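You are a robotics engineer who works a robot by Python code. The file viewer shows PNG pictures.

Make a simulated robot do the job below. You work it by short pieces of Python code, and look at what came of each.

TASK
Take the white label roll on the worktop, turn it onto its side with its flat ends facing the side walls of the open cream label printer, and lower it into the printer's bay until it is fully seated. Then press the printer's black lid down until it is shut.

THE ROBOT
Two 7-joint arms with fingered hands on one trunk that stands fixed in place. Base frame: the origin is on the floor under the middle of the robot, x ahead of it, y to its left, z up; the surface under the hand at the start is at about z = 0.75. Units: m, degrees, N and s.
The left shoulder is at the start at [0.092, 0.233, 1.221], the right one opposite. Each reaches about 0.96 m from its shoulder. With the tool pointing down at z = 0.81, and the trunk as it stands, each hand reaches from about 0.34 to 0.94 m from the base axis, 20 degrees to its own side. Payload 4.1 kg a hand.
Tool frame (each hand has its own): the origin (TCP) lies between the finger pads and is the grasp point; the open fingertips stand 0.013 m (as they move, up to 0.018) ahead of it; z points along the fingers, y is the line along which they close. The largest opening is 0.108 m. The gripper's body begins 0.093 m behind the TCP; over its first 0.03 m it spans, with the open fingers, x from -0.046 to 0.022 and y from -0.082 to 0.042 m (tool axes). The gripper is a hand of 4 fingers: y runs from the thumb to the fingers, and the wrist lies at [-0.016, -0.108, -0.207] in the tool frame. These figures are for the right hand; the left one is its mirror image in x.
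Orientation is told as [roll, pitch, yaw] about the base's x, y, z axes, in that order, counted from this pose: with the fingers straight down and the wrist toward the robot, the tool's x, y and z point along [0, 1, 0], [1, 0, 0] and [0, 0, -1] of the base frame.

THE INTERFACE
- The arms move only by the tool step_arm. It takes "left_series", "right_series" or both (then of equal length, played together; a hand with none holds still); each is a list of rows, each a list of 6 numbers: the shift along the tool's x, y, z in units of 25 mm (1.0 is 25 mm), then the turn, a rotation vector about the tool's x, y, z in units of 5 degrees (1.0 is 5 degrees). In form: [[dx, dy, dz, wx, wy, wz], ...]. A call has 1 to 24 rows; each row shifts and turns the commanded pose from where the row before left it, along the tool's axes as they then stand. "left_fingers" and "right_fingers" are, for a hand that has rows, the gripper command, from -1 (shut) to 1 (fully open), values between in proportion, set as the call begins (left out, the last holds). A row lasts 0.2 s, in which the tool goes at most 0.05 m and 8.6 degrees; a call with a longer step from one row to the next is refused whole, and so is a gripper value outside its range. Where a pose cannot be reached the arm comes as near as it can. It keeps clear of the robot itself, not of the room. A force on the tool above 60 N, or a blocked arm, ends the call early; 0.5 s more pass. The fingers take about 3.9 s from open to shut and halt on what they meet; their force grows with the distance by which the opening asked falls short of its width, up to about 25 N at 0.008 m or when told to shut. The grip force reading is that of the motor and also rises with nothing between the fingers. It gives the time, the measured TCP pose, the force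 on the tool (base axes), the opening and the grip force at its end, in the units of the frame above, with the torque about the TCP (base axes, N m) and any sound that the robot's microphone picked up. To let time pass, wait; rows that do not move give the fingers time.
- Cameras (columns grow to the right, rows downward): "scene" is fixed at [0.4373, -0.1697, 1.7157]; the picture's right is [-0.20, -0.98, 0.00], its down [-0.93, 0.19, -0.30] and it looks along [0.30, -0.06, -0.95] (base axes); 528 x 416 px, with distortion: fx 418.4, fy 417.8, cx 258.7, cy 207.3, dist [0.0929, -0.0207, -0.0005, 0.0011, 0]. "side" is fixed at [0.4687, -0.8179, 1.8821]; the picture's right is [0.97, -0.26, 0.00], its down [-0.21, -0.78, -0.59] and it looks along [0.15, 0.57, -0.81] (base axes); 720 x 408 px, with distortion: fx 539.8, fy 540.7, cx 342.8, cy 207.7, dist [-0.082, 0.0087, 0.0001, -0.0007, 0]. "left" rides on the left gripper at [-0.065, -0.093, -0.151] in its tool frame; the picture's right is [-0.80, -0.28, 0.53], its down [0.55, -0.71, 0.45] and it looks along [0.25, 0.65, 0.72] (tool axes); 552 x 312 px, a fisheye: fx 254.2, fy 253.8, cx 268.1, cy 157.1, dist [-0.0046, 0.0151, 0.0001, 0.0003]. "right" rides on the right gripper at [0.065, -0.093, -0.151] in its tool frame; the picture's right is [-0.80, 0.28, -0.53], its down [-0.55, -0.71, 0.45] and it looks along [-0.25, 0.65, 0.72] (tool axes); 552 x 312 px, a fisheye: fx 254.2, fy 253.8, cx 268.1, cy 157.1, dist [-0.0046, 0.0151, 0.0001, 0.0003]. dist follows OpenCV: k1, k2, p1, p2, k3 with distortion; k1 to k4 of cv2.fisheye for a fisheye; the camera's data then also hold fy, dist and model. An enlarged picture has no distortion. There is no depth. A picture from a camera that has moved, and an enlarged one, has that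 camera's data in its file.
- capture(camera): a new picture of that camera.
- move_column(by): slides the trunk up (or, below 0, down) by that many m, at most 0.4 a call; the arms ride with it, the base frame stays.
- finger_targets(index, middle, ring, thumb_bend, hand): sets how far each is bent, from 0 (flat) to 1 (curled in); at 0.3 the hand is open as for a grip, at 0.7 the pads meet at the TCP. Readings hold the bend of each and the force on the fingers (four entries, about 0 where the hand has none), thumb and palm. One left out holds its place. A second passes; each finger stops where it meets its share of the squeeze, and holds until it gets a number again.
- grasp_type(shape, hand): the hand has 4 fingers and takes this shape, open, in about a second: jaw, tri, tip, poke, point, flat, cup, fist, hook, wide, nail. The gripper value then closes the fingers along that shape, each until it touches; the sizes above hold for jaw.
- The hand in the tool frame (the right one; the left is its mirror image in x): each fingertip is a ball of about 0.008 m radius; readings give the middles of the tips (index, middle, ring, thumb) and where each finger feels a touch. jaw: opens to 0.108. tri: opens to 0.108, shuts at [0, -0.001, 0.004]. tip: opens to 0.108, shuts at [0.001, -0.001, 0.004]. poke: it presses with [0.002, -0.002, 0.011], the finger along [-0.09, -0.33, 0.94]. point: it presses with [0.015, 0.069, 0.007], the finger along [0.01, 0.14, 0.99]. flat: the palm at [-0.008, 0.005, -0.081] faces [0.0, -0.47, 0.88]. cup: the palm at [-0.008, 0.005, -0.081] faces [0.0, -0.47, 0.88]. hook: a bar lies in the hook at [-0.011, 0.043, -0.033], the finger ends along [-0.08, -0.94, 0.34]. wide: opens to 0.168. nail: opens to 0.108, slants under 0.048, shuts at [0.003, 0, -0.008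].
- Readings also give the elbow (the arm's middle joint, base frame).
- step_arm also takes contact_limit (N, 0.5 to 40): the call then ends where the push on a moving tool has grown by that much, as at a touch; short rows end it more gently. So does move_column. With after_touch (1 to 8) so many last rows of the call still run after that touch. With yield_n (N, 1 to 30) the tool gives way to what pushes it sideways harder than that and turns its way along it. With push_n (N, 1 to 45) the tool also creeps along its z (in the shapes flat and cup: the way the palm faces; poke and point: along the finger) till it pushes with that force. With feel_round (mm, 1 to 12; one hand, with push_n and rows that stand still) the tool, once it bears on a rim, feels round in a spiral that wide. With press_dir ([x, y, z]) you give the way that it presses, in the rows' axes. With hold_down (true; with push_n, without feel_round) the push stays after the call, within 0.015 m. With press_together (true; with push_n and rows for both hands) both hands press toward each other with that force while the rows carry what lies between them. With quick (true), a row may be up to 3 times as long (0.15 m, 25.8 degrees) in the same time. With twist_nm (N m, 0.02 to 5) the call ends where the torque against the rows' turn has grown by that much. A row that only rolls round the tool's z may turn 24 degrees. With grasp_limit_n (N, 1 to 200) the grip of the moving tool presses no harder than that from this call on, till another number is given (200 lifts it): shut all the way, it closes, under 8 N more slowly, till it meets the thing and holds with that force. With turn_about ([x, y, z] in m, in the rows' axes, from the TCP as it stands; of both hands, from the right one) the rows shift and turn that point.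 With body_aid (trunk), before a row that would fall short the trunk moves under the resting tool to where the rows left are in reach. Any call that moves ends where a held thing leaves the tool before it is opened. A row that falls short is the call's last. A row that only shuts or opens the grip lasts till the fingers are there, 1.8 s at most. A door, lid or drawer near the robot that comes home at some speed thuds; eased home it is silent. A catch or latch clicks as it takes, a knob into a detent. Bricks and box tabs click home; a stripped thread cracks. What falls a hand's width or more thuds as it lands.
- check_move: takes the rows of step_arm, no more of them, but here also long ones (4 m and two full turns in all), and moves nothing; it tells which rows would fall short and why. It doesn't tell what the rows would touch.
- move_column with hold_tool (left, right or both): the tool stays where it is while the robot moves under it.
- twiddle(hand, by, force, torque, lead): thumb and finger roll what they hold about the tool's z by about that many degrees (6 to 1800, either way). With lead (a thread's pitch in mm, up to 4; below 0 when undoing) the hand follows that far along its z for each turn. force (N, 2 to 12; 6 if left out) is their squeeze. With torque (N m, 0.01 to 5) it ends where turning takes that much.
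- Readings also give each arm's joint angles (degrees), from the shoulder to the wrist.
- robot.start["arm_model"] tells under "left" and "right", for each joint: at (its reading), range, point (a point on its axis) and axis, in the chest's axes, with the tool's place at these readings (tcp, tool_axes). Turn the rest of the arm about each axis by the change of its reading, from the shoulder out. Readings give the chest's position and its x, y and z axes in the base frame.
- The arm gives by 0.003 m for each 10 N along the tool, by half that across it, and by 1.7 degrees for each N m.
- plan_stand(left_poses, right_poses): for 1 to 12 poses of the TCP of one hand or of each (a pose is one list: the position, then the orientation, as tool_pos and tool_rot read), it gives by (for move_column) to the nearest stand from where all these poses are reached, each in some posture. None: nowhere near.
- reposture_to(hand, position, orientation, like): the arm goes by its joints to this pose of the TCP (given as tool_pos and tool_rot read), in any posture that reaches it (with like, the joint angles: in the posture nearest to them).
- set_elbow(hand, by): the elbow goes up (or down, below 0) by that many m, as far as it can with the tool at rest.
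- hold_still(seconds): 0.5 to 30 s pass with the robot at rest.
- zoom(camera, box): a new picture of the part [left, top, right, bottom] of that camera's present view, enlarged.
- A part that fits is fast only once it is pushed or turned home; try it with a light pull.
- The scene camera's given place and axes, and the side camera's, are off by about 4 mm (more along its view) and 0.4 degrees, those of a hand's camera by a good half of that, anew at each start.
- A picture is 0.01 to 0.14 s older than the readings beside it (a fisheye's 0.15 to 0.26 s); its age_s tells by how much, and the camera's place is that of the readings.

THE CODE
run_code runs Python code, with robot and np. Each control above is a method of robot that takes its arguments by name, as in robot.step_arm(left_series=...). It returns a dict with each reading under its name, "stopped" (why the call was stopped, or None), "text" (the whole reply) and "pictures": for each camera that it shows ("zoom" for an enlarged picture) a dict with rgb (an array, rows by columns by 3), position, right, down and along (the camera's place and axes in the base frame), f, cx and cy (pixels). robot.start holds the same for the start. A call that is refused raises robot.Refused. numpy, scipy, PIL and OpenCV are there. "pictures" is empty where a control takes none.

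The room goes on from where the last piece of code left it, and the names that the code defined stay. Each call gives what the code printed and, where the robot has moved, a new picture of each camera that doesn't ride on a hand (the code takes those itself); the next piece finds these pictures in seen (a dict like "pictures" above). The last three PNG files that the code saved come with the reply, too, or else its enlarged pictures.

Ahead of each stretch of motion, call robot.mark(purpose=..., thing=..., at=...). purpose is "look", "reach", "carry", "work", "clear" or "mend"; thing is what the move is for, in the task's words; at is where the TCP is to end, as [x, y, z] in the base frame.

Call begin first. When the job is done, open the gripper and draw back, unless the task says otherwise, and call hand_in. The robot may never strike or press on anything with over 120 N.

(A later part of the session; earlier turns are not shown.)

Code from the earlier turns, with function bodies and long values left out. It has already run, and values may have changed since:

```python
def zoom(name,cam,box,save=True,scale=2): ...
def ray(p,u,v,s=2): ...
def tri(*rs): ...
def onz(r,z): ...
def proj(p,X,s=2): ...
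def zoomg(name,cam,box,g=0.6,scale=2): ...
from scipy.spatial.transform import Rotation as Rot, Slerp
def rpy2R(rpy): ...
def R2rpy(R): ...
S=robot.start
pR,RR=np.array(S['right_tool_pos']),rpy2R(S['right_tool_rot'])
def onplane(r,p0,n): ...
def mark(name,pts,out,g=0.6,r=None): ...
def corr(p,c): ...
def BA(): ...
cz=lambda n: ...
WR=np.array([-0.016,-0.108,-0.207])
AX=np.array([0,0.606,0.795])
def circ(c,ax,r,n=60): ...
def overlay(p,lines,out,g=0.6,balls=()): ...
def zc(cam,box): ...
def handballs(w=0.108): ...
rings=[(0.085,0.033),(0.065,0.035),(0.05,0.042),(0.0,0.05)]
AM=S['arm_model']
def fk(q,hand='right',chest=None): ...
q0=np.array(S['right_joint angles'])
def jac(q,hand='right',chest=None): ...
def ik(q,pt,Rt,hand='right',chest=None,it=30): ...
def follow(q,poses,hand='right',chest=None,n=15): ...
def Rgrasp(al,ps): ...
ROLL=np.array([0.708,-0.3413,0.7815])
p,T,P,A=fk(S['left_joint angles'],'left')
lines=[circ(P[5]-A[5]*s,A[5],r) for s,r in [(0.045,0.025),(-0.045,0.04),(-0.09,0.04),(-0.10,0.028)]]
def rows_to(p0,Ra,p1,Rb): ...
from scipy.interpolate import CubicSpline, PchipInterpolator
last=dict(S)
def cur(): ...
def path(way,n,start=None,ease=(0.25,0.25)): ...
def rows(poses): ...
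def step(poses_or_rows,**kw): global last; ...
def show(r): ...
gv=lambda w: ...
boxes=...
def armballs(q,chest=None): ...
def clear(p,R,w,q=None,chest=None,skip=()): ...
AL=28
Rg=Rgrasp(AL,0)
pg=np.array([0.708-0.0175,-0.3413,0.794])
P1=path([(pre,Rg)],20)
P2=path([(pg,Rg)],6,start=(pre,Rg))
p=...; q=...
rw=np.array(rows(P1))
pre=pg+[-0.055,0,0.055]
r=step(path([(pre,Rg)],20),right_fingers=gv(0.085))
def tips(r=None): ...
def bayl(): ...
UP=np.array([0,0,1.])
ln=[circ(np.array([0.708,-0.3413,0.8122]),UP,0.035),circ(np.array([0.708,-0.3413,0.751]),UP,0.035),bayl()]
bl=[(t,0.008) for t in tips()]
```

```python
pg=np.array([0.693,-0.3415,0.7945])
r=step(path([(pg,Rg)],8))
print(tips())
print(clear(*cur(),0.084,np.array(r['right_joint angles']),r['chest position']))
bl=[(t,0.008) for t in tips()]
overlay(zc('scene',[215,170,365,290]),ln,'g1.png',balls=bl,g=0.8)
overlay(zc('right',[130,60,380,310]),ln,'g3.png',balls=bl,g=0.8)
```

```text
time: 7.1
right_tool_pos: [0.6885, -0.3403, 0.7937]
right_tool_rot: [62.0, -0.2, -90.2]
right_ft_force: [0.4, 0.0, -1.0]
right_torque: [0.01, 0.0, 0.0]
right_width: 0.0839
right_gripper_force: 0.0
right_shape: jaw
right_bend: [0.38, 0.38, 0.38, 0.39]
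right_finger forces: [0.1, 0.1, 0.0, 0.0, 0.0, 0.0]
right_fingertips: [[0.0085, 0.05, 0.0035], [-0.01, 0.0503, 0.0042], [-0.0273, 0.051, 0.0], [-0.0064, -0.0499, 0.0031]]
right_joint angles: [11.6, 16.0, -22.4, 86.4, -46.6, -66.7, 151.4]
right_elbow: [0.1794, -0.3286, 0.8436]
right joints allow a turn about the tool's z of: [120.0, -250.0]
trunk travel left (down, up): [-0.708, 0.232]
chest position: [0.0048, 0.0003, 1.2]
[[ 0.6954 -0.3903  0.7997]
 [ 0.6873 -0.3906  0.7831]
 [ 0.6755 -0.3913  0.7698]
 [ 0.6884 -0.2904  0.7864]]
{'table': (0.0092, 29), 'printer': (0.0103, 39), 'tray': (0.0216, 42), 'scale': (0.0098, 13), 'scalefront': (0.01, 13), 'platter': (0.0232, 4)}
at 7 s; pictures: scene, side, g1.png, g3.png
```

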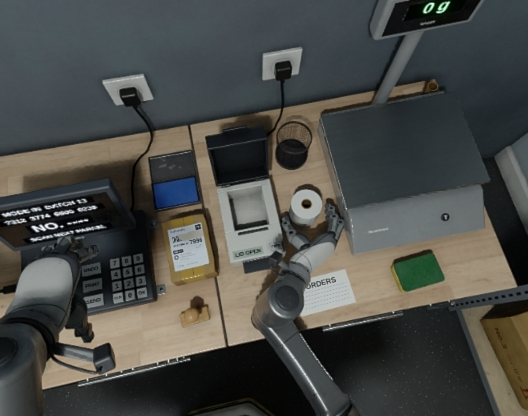

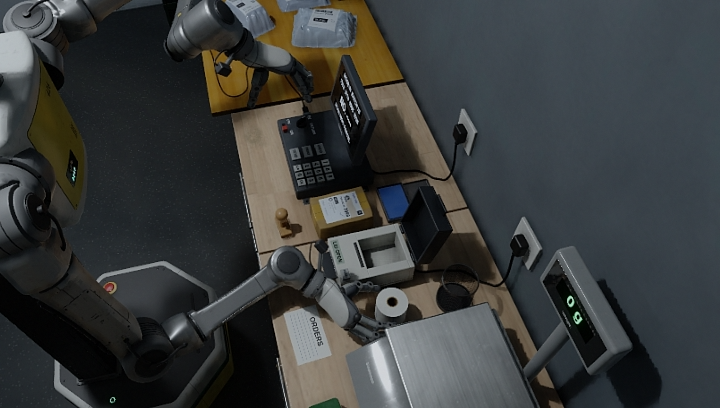

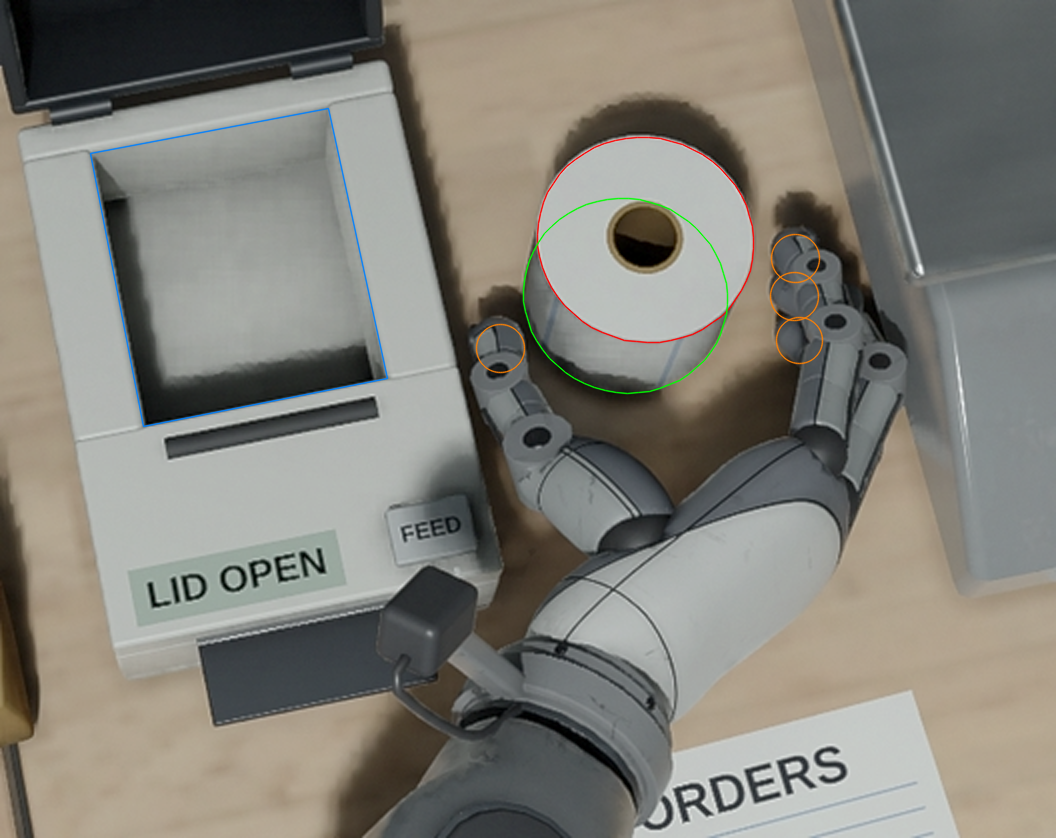

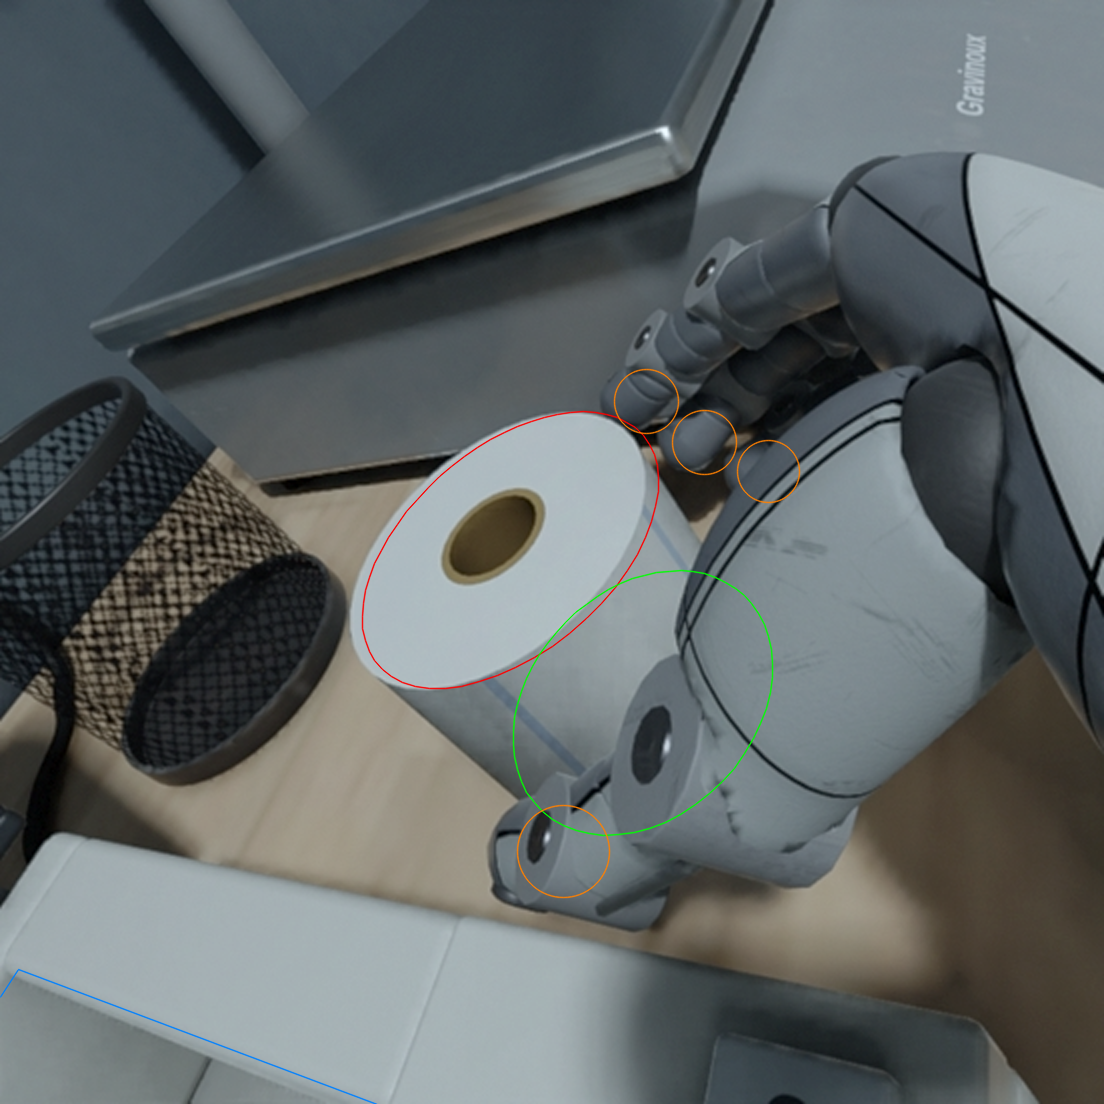

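```python
c=robot.capture(camera='right'); print(c.keys(), c['text'])
p_=S['pictures']['right']; M_=np.c_[p_['right'],p_['down'],p_['along']]; MR=RR.T@M_; MP=RR.T@(p_['position']-pR); print(MP,MR.T)
def cur():
    p=robot.capture(camera='right')['pictures']['right']; R=Rot.from_matrix(np.c_[p['right'],p['down'],p['along']]@MR.T).as_matrix()
    return p['position']-R@MP,R
def tips():
    p,R=cur(); return p+np.array(last['right_fingertips'])@R.T
p,R=cur(); print(p,R2rpy(R)); print(tips())
```

```text
dict_keys(['stopped', 'text', 'taken', 'pictures']) taken
[ 0.064  -0.0933 -0.1515] [[-0.7968  0.2815 -0.5346]
 [-0.5492 -0.7064  0.4466]
 [-0.2519  0.6495  0.7175]]
[ 0.6919 -0.3405  0.7949] [ 62.0845  -0.3025 -90.1558]
[[ 0.6988 -0.3905  0.8011]
 [ 0.6908 -0.3909  0.7844]
 [ 0.679  -0.3916  0.7711]
 [ 0.6917 -0.2906  0.7875]]
at 7 s; pictures: none, as the robot has not moved
```

```python
rw=rows(path([(np.array([0.693,-0.3412,0.7947]),R)],2))+[[0]*6]*3
r=step(rw,right_fingers=gv(0.055),grasp_limit_n=15)
print(cur()[0],tips())
bl=[(t,0.008) for t in tips()]
overlay(zc('scene',[255,170,365,270]),ln,'g1.png',balls=bl,g=0.8)
overlay(zc('right',[130,60,380,310]),ln,'g3.png',balls=bl,g=0.8)
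```

```text
time: 9.2
right_tool_pos: [0.6914, -0.3392, 0.7937]
right_tool_rot: [61.9, -0.1, -90.2]
right_ft_force: [-1.2, -1.6, 1.1]
right_mean force: [-0.3, -0.38, 0.1]
right_torque: [0.04, 0.02, -0.03]
right_width: 0.057
right_gripper_force: 4.6
right_shape: jaw
right_bend: [0.47, 0.49, 0.53, 0.5]
right_finger forces: [3.1, 0.4, 0.0, 0.0, 3.2, 0.0]
right_fingertips: [[0.0094, 0.039, 0.0046], [-0.0088, 0.0359, 0.0046], [-0.0277, 0.0306, -0.0005], [-0.0028, -0.0359, 0.0034]]
right_touch: [[0.0099, 0.0324, 0.006], [-0.0078, 0.0297, 0.0071], -, [-0.0017, -0.0295, 0.0054]]
right_joint angles: [11.9, 16.0, -22.3, 86.3, -46.4, -66.7, 151.2]
right_elbow: [0.1803, -0.3283, 0.8453]
right joints allow a turn about the tool's z of: [120.0, -250.0]
trunk travel left (down, up): [-0.708, 0.232]
chest position: [0.0047, 0.0002, 1.2001]
[ 0.693  -0.3403  0.7934] [[ 0.7014 -0.3793  0.7997]
 [ 0.6929 -0.3762  0.7836]
 [ 0.6795 -0.371   0.7693]
 [ 0.6949 -0.3044  0.7892]]
at 9 s; pictures: scene, side, g1.png, g3.png
```

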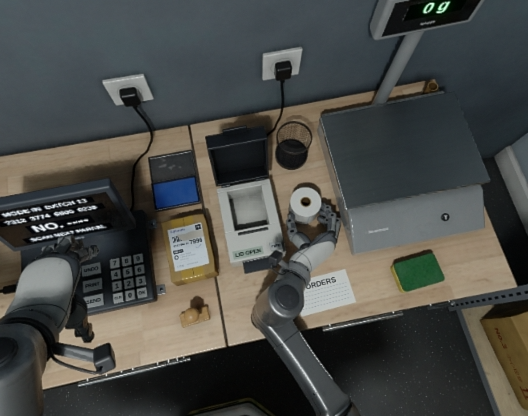

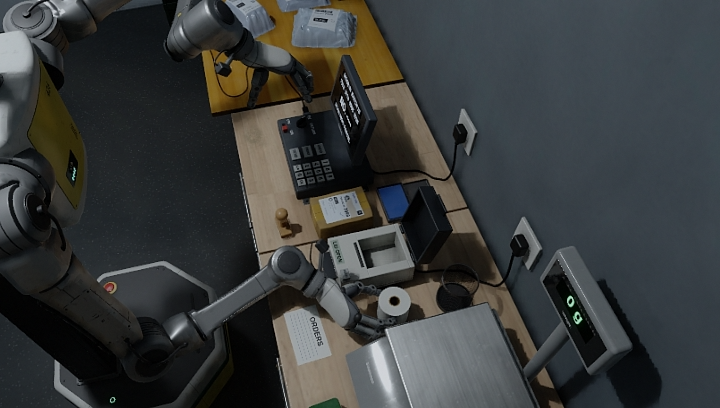

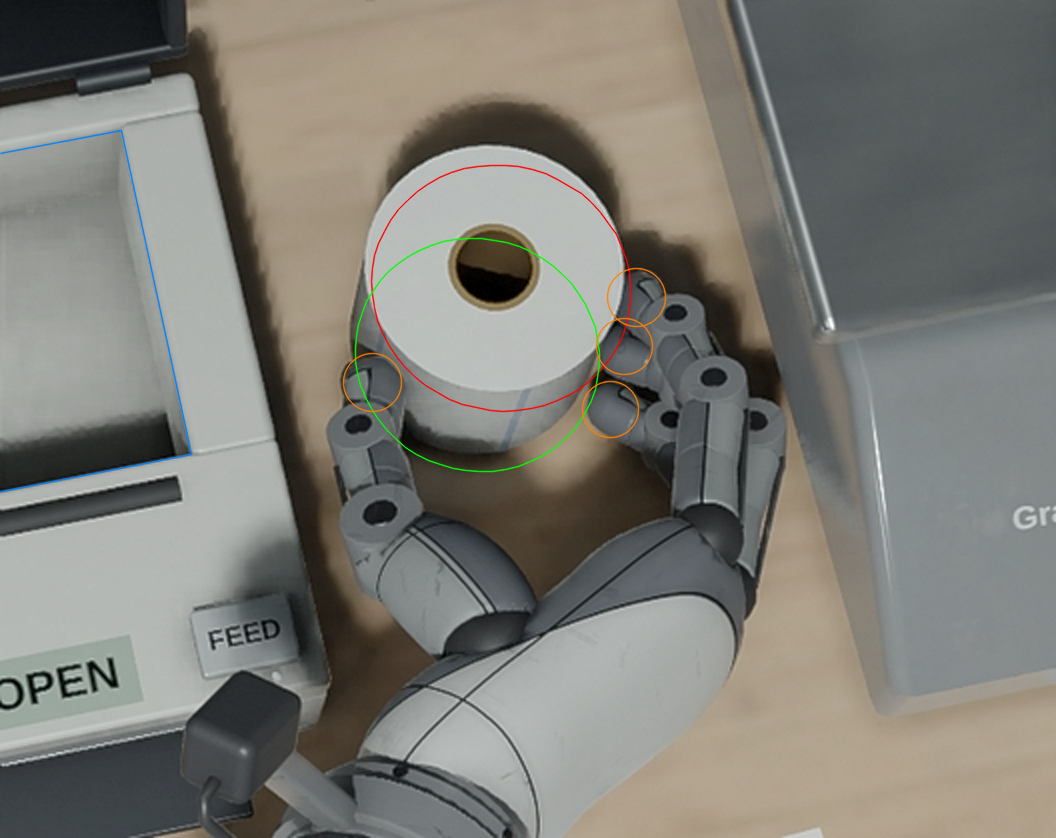

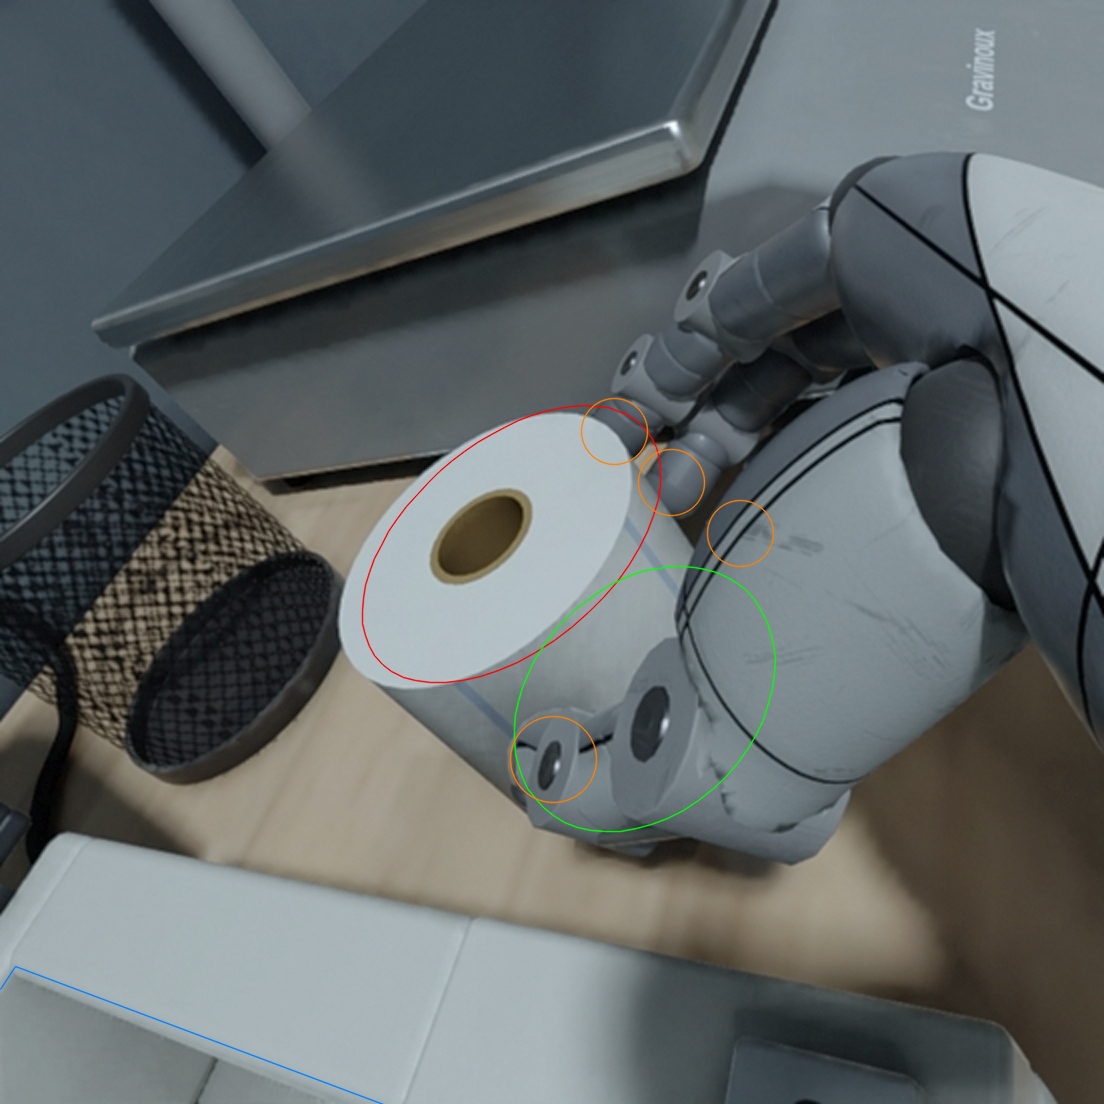

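```python
def core(p):
    im=p['rgb'].astype(float); m=((im[...,0]-im[...,2])>25)|(im.sum(2)<150)
    from scipy import ndimage as ndi
    lab,n=ndi.label(m); out=[]
    for i in range(1,n+1):
        mm=ndi.binary_fill_holes(lab==i); a=mm.sum()
        if 600<a<6000:
            y,x=np.nonzero(mm); out.append((x.mean(),y.mean(),a))
    return out
def rolltop():
    p=zc('scene',[280,175,335,235]); return [(onz(ray(p,u,v,1),0.8122),a) for u,v,a in core(p)]
print(rolltop())
last=robot.hold_still(seconds=1.0); show(last)
print(rolltop())
```

```text
[(array([ 0.7136, -0.3408,  0.8122]), np.int64(4369))]
time: 10.2
right_tool_pos: [0.6913, -0.339, 0.7936]
right_tool_rot: [61.9, -0.1, -90.2]
right_ft_force: [0.3, 0.5, 1.1]
right_mean force: [-0.3, -0.42, 0.66]
right_torque: [0.07, -0.03, -0.01]
right_width: 0.0566
right_gripper_force: 4.7
right_shape: jaw
right_bend: [0.47, 0.49, 0.53, 0.5]
right_finger forces: [3.7, 0.4, 0.1, 0.1, 3.4, 0.0]
right_fingertips: [[0.0086, 0.0381, 0.0047], [-0.0099, 0.0354, 0.0036], [-0.0277, 0.0306, -0.0005], [-0.0028, -0.0359, 0.0034]]
right_touch: [[0.0087, 0.0324, 0.0057], [-0.0073, 0.0297, 0.0078], -, [-0.0027, -0.0304, 0.0059]]
right_joint angles: [11.9, 16.0, -22.3, 86.3, -46.4, -66.7, 151.2]
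right_elbow: [0.1803, -0.3283, 0.8453]
trunk travel left (down, up): [-0.708, 0.232]
chest position: [0.0047, 0.0002, 1.2001]
[(array([ 0.7137, -0.3404,  0.8122]), np.int64(4366)), (array([ 0.6508, -0.3948,  0.8122]), np.int64(648))]
at 10 s; pictures: scene, side, 049_zoom.png, 051_zoom.png
```

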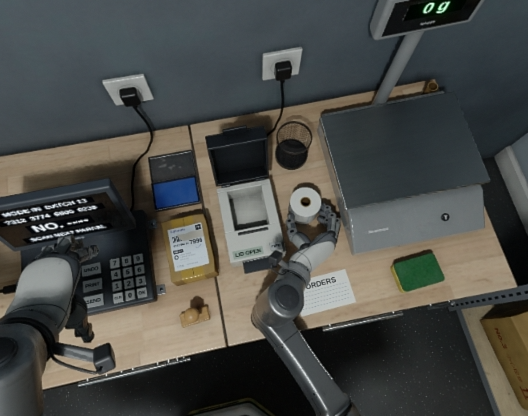

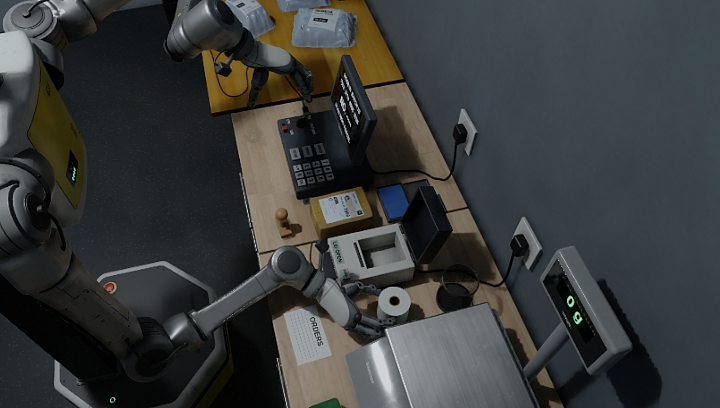

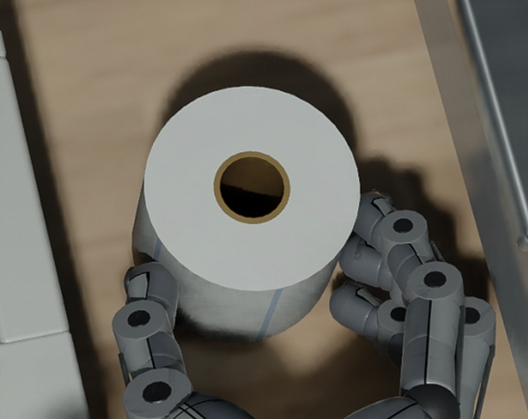

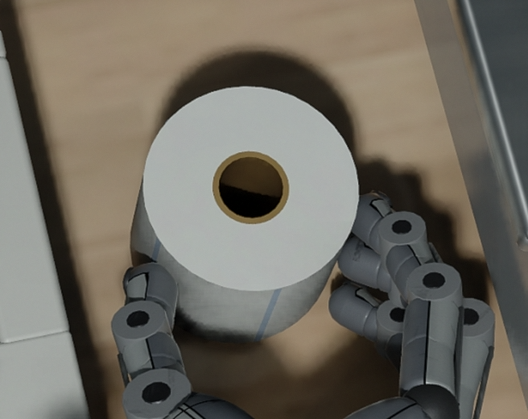

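```python
r=step([[0]*6]*3,right_fingers=gv(0.048),grasp_limit_n=14)
print(rolltop()); print(cur()[0],tips())
overlay(zc('side',[340,265,430,345]),[],'g2.png')
overlay(zc('scene',[275,175,345,245]),ln,'g1.png',g=0.8)
```

```text
time: 11.3
right_tool_pos: [0.6913, -0.3389, 0.7935]
right_tool_rot: [61.9, -0.1, -90.1]
right_ft_force: [-0.5, -0.1, 0.3]
right_mean force: [-0.28, 0.18, 0.31]
right_torque: [0.08, -0.03, 0.04]
right_width: 0.0533
right_gripper_force: 13.7
right_shape: jaw
right_bend: [0.48, 0.51, 0.54, 0.52]
right_finger forces: [8.9, 2.5, 0.1, 0.0, 11.6, 0.0]
right_fingertips: [[0.0093, 0.0368, 0.0037], [-0.0096, 0.0341, 0.0044], [-0.0273, 0.03, 0.0005], [-0.0028, -0.0344, 0.0032]]
right_touch: [[0.0105, 0.0328, 0.0055], [-0.0073, 0.0299, 0.0085], -, [-0.0016, -0.0296, 0.0049]]
right_joint angles: [11.8, 16.0, -22.3, 86.3, -46.4, -66.7, 151.2]
right_elbow: [0.1803, -0.3283, 0.8453]
right joints allow a turn about the tool's z of: [120.0, -250.0]
trunk travel left (down, up): [-0.708, 0.232]
chest position: [0.0048, 0.0003, 1.2]
[(array([ 0.7144, -0.34  ,  0.8122]), np.int64(4367))]
[ 0.6929 -0.34    0.7932] [[ 0.7005 -0.3768  0.7998]
 [ 0.6922 -0.3741  0.7827]
 [ 0.6805 -0.3701  0.7689]
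 [ 0.6945 -0.3056  0.7891]]
at 11 s; pictures: scene, side, g2.png, g1.png
```

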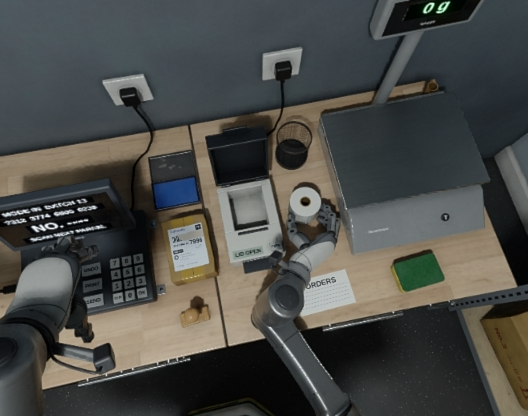

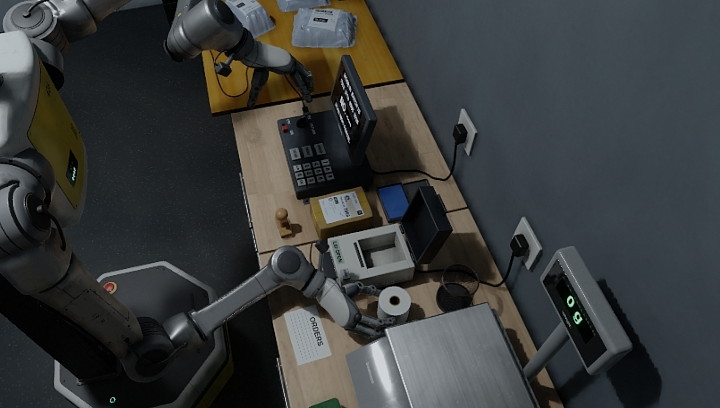

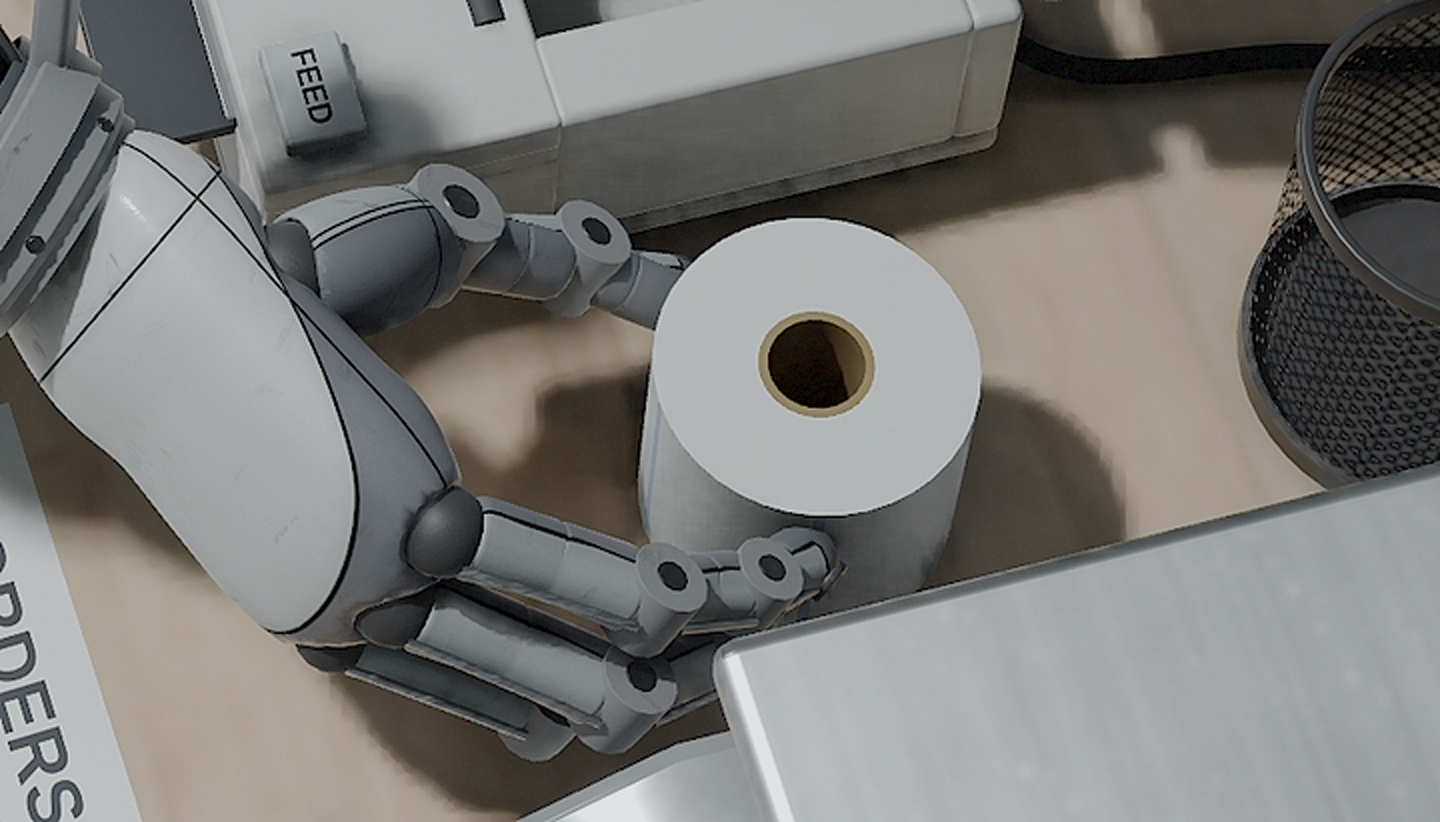

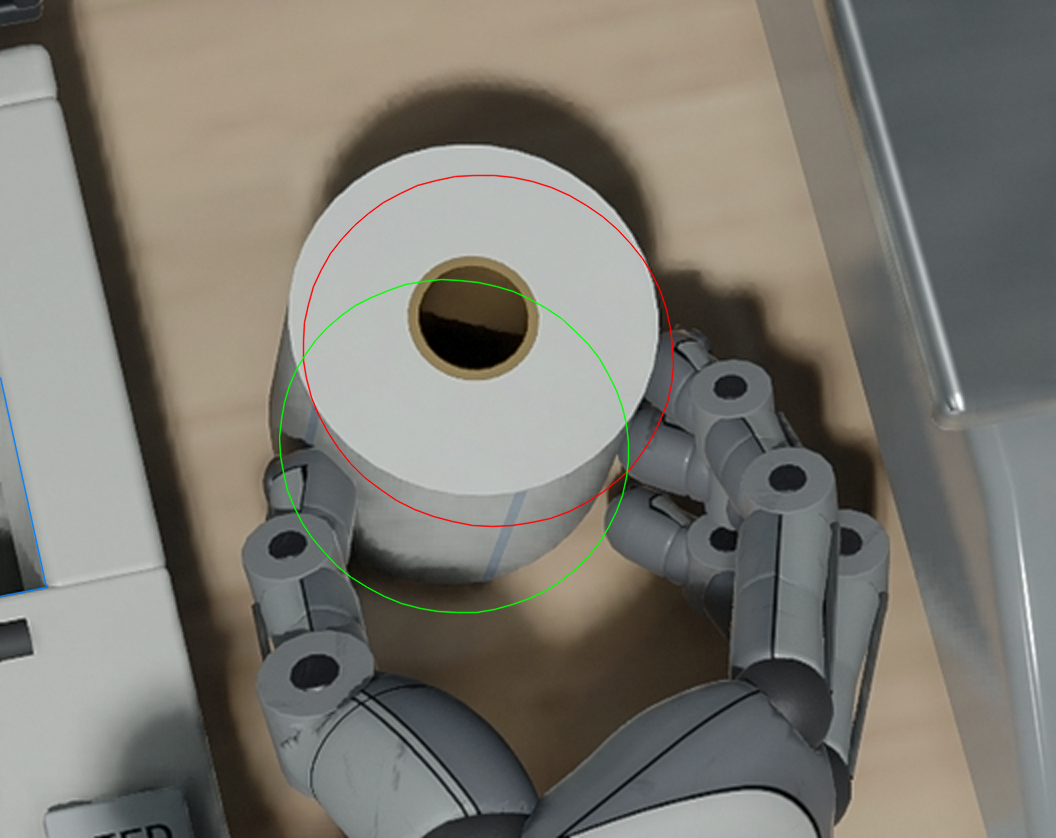

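```python
robot.mark(purpose='carry',thing='white label roll',at=[0.725,-0.198,0.82])
pG,RG=cur(); rollT=RG.T@(np.array([0.7144,-0.340,0.7816])-pG); axT=RG.T@UP; print(rollT,axT)
hc0=zc('right',[130,60,380,310])
def rolllines(p=None,R=None):
    if p is None: p,R=cur()
    c=p+R@rollT; a=R@axT
    return [circ(c+a*0.0306,a,0.035),circ(c-a*0.0306,a,0.035),bayl(),circ(c+a*0.0306,a,0.0124)]
overlay(hc0,rolllines(),'g1.png',g=0.8)
r=step(rows(path([(pG+[0,0,0.02],RG)],4))+[[0]*6]*2)
overlay(zc('side',[330,245,430,345]),rolllines(),'g2.png')
overlay(zc('right',[130,60,380,310]),rolllines(),'g3.png',g=0.8)
```

```text
[-0.0001 -0.0001  0.0244] [ 0.8831  0.0038 -0.4692]
time: 12.5
right_tool_pos: [0.693, -0.3408, 0.8143]
right_tool_rot: [61.9, -0.2, -90.1]
right_ft_force: [-0.8, 0.9, 0.9]
right_torque: [-0.01, -0.02, -0.01]
right_width: 0.0447
right_gripper_force: 0.0
right_shape: jaw
right_bend: [0.53, 0.52, 0.52, 0.53]
right_finger forces: [0.1, 0.0, 0.0, 0.0, 0.0, 0.0]
right_fingertips: [[0.0087, 0.0305, 0.0038], [-0.0101, 0.0312, 0.0036], [-0.0272, 0.0318, 0.0008], [-0.0035, -0.0317, 0.004]]
right_joint angles: [12.4, 16.0, -21.4, 89.0, -45.1, -68.2, 148.0]
right_elbow: [0.1831, -0.3259, 0.844]
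right joints allow a turn about the tool's z of: [120.0, -250.0]
trunk travel left (down, up): [-0.708, 0.232]
chest position: [0.0048, 0.0003, 1.2]
stopped in row 4 (right hand): the held thing left the tool; the commanded pose is now the measured one
at 12 s; pictures: scene, side, g1.png, g2.png, g3.png
```

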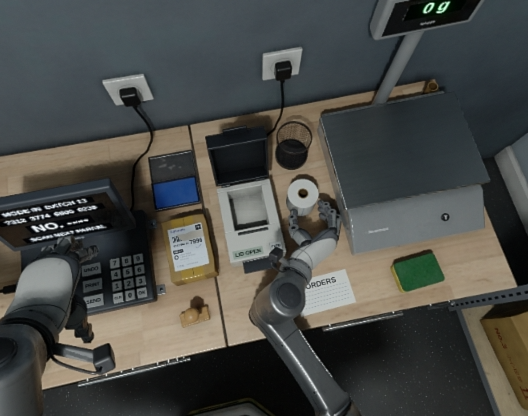

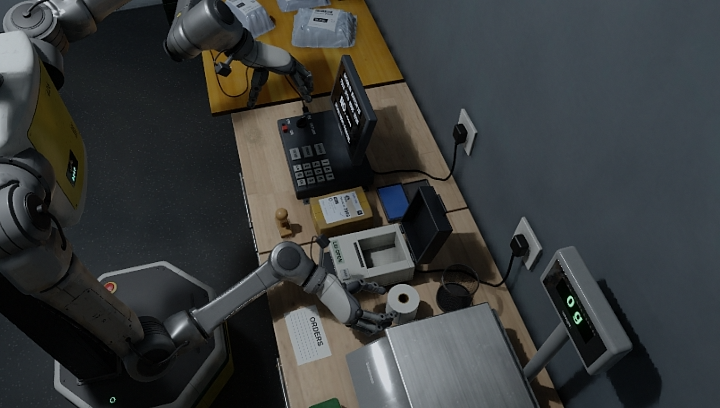

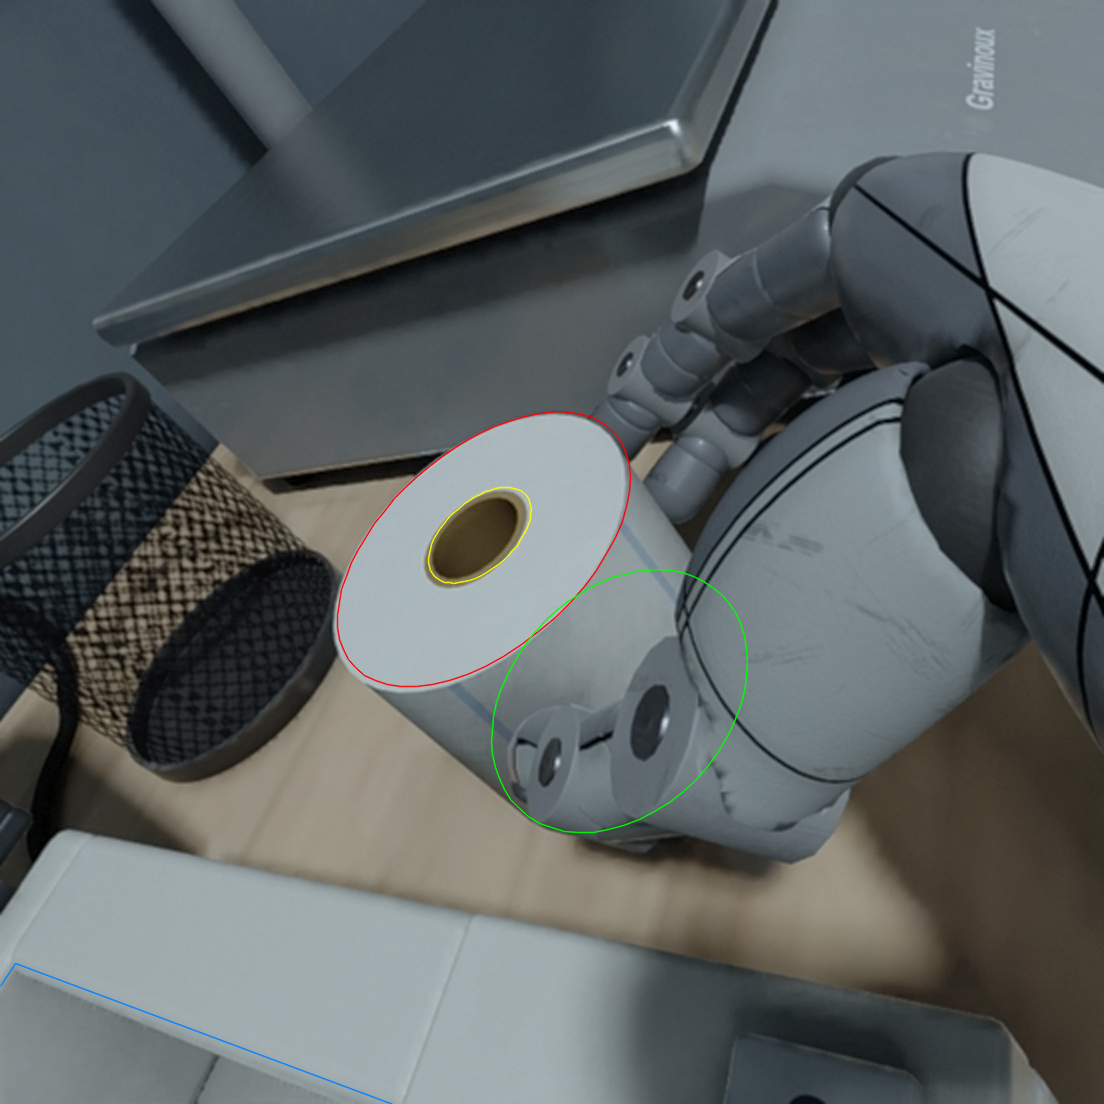

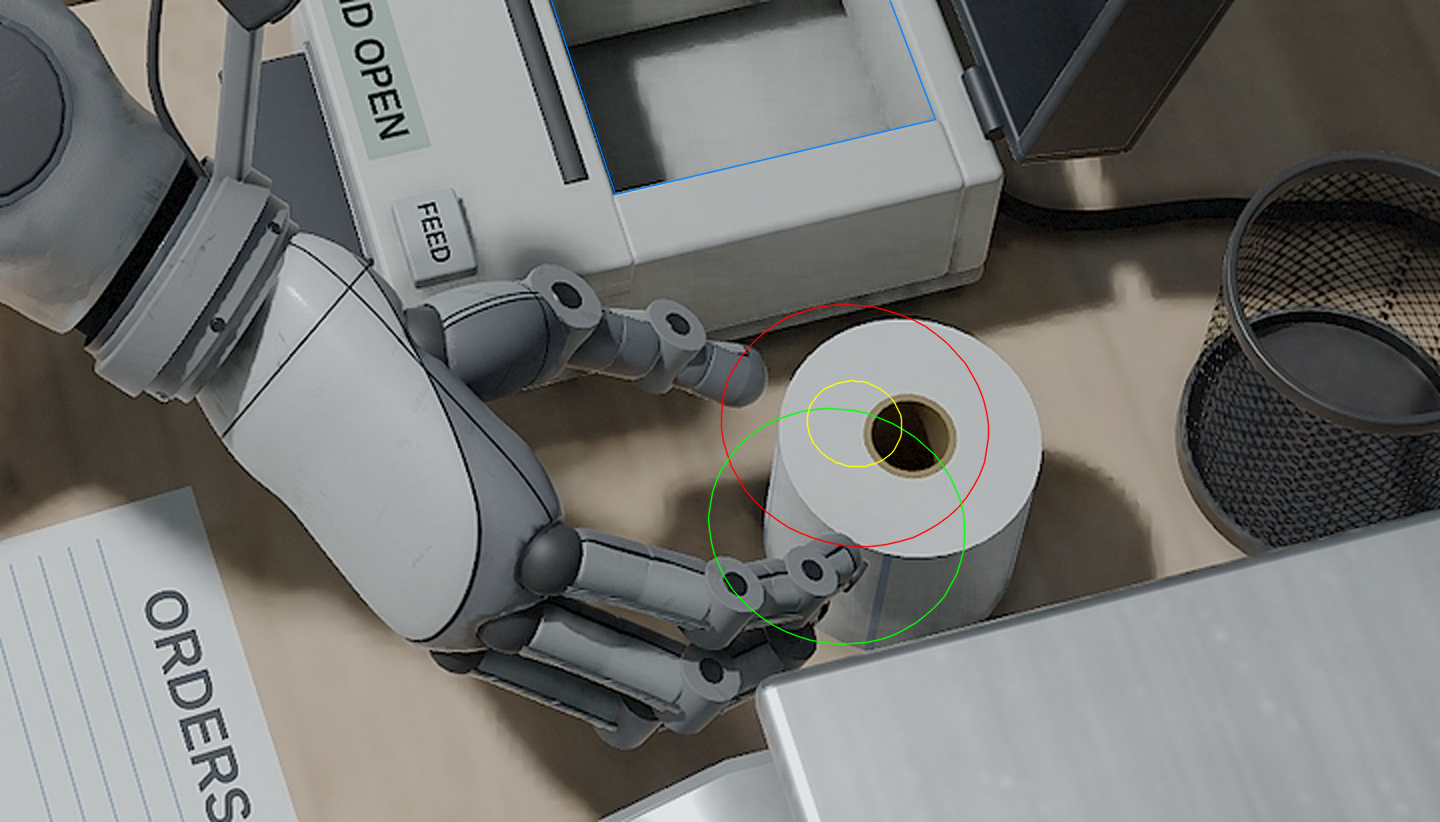

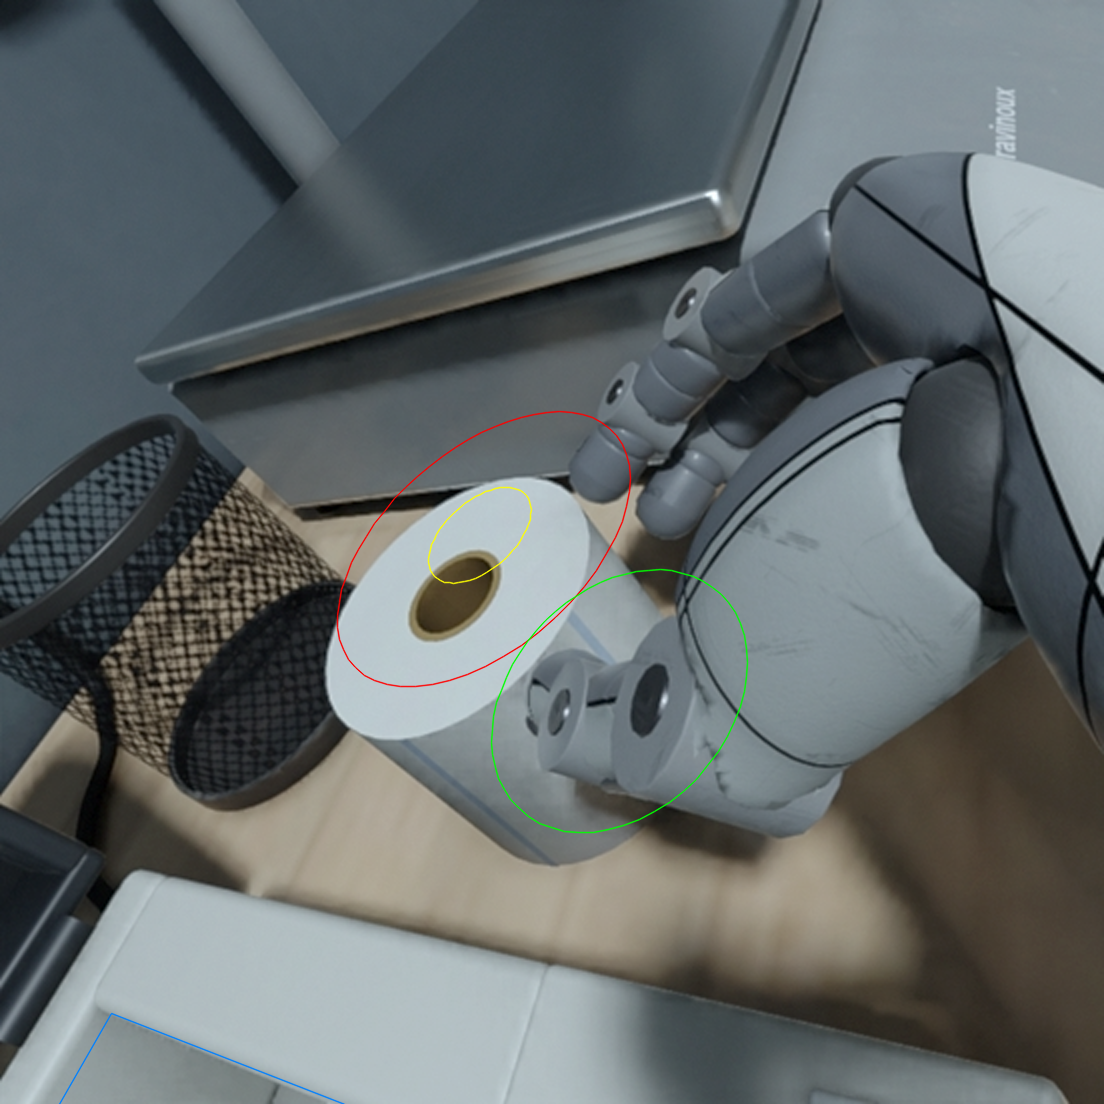

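```python
p=zc('scene',[275,165,330,225]); print([(onz(ray(p,u,v,1),0.8122),a) for u,v,a in core(p)])
rc=[onz(ray(p,u,v,1),0.8122) for u,v,a in core(p) if a>3000][0]
ln=[circ(rc,UP,0.035),circ(rc-[0,0,0.0612],UP,0.035),bayl()]
overlay(zc('side',[330,245,430,345]),ln,'g2.png')
overlay(zc('right',[130,60,380,310]),ln,'g3.png',g=0.8)
pc,Rc=cur()
overlay(zc('scene',[240,165,360,300]),ln+[pc+(Rc@(circ(WR+AX*s,AX,r)).T).T for s,r in rings[:2]],'g1.png',g=0.8)
for al in (28,30):
  for ps in (0,3,6):
    Rn=Rgrasp(al,ps); a=np.array([np.cos(np.radians(ps)),np.sin(np.radians(ps)),0]); pn=np.r_[rc[:2],0.7955]-a*0.007
    q,e=ik(last['right_joint angles'],pn,Rn,chest=last['chest position'])
    B=armballs(q,last['chest position'])
    print(al,ps,pn,clear(pn,Rn,0.082,q,last['chest position']),'arm low',(B[:,2]-B[:,3]).min().round(3),'arm front',(B[:,0]+B[:,3]).max().round(3))
```

```text
[(array([ 0.7346, -0.3394,  0.8122]), np.int64(4282)), (array([ 0.6605, -0.3991,  0.8122]), np.int64(640)), (array([ 0.6836, -0.2431,  0.8122]), np.int64(757))]
28 0 [ 0.7276 -0.3394  0.7955] {'table': (0.0108, 29), 'printer': (-0.0042, 42), 'tray': (0.0126, 61), 'scale': (0.0109, 13), 'scalefront': (0.0312, 12), 'platter': (0.0162, 12)} arm low 0.775 arm front 0.582
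28 3 [ 0.7276 -0.3397  0.7955] {'table': (0.0108, 29), 'printer': (0.0003, 42), 'tray': (0.0181, 61), 'scale': (0.0082, 13), 'scalefront': (0.029, 22), 'platter': (0.0139, 12)} arm low 0.775 arm front 0.577
28 6 [ 0.7276 -0.3401  0.7955] {'table': (0.0108, 29), 'printer': (0.0056, 42), 'tray': (0.0232, 61), 'scale': (0.0057, 13), 'scalefront': (0.0269, 11), 'platter': (0.0121, 12)} arm low 0.775 arm front 0.572
30 0 [ 0.7276 -0.3394  0.7955] {'table': (0.0113, 29), 'printer': (-0.0008, 42), 'tray': (0.0124, 61), 'scale': (0.0109, 13), 'scalefront': (0.0316, 22), 'platter': (0.0147, 12)} arm low 0.782 arm front 0.585
30 3 [ 0.7276 -0.3397  0.7955] {'table': (0.0113, 29), 'printer': (0.0031, 42), 'tray': (0.0177, 61), 'scale': (0.0082, 13), 'scalefront': (0.029, 22), 'platter': (0.0124, 12)} arm low 0.782 arm front 0.58
30 6 [ 0.7276 -0.3401  0.7955] {'table': (0.0113, 29), 'printer': (0.0079, 42), 'tray': (0.0227, 61), 'scale': (0.0058, 13), 'scalefront': (0.0271, 22), 'platter': (0.0104, 12)} arm low 0.782 arm front 0.575
at 12 s; pictures: g2.png, g3.png, g1.png
```

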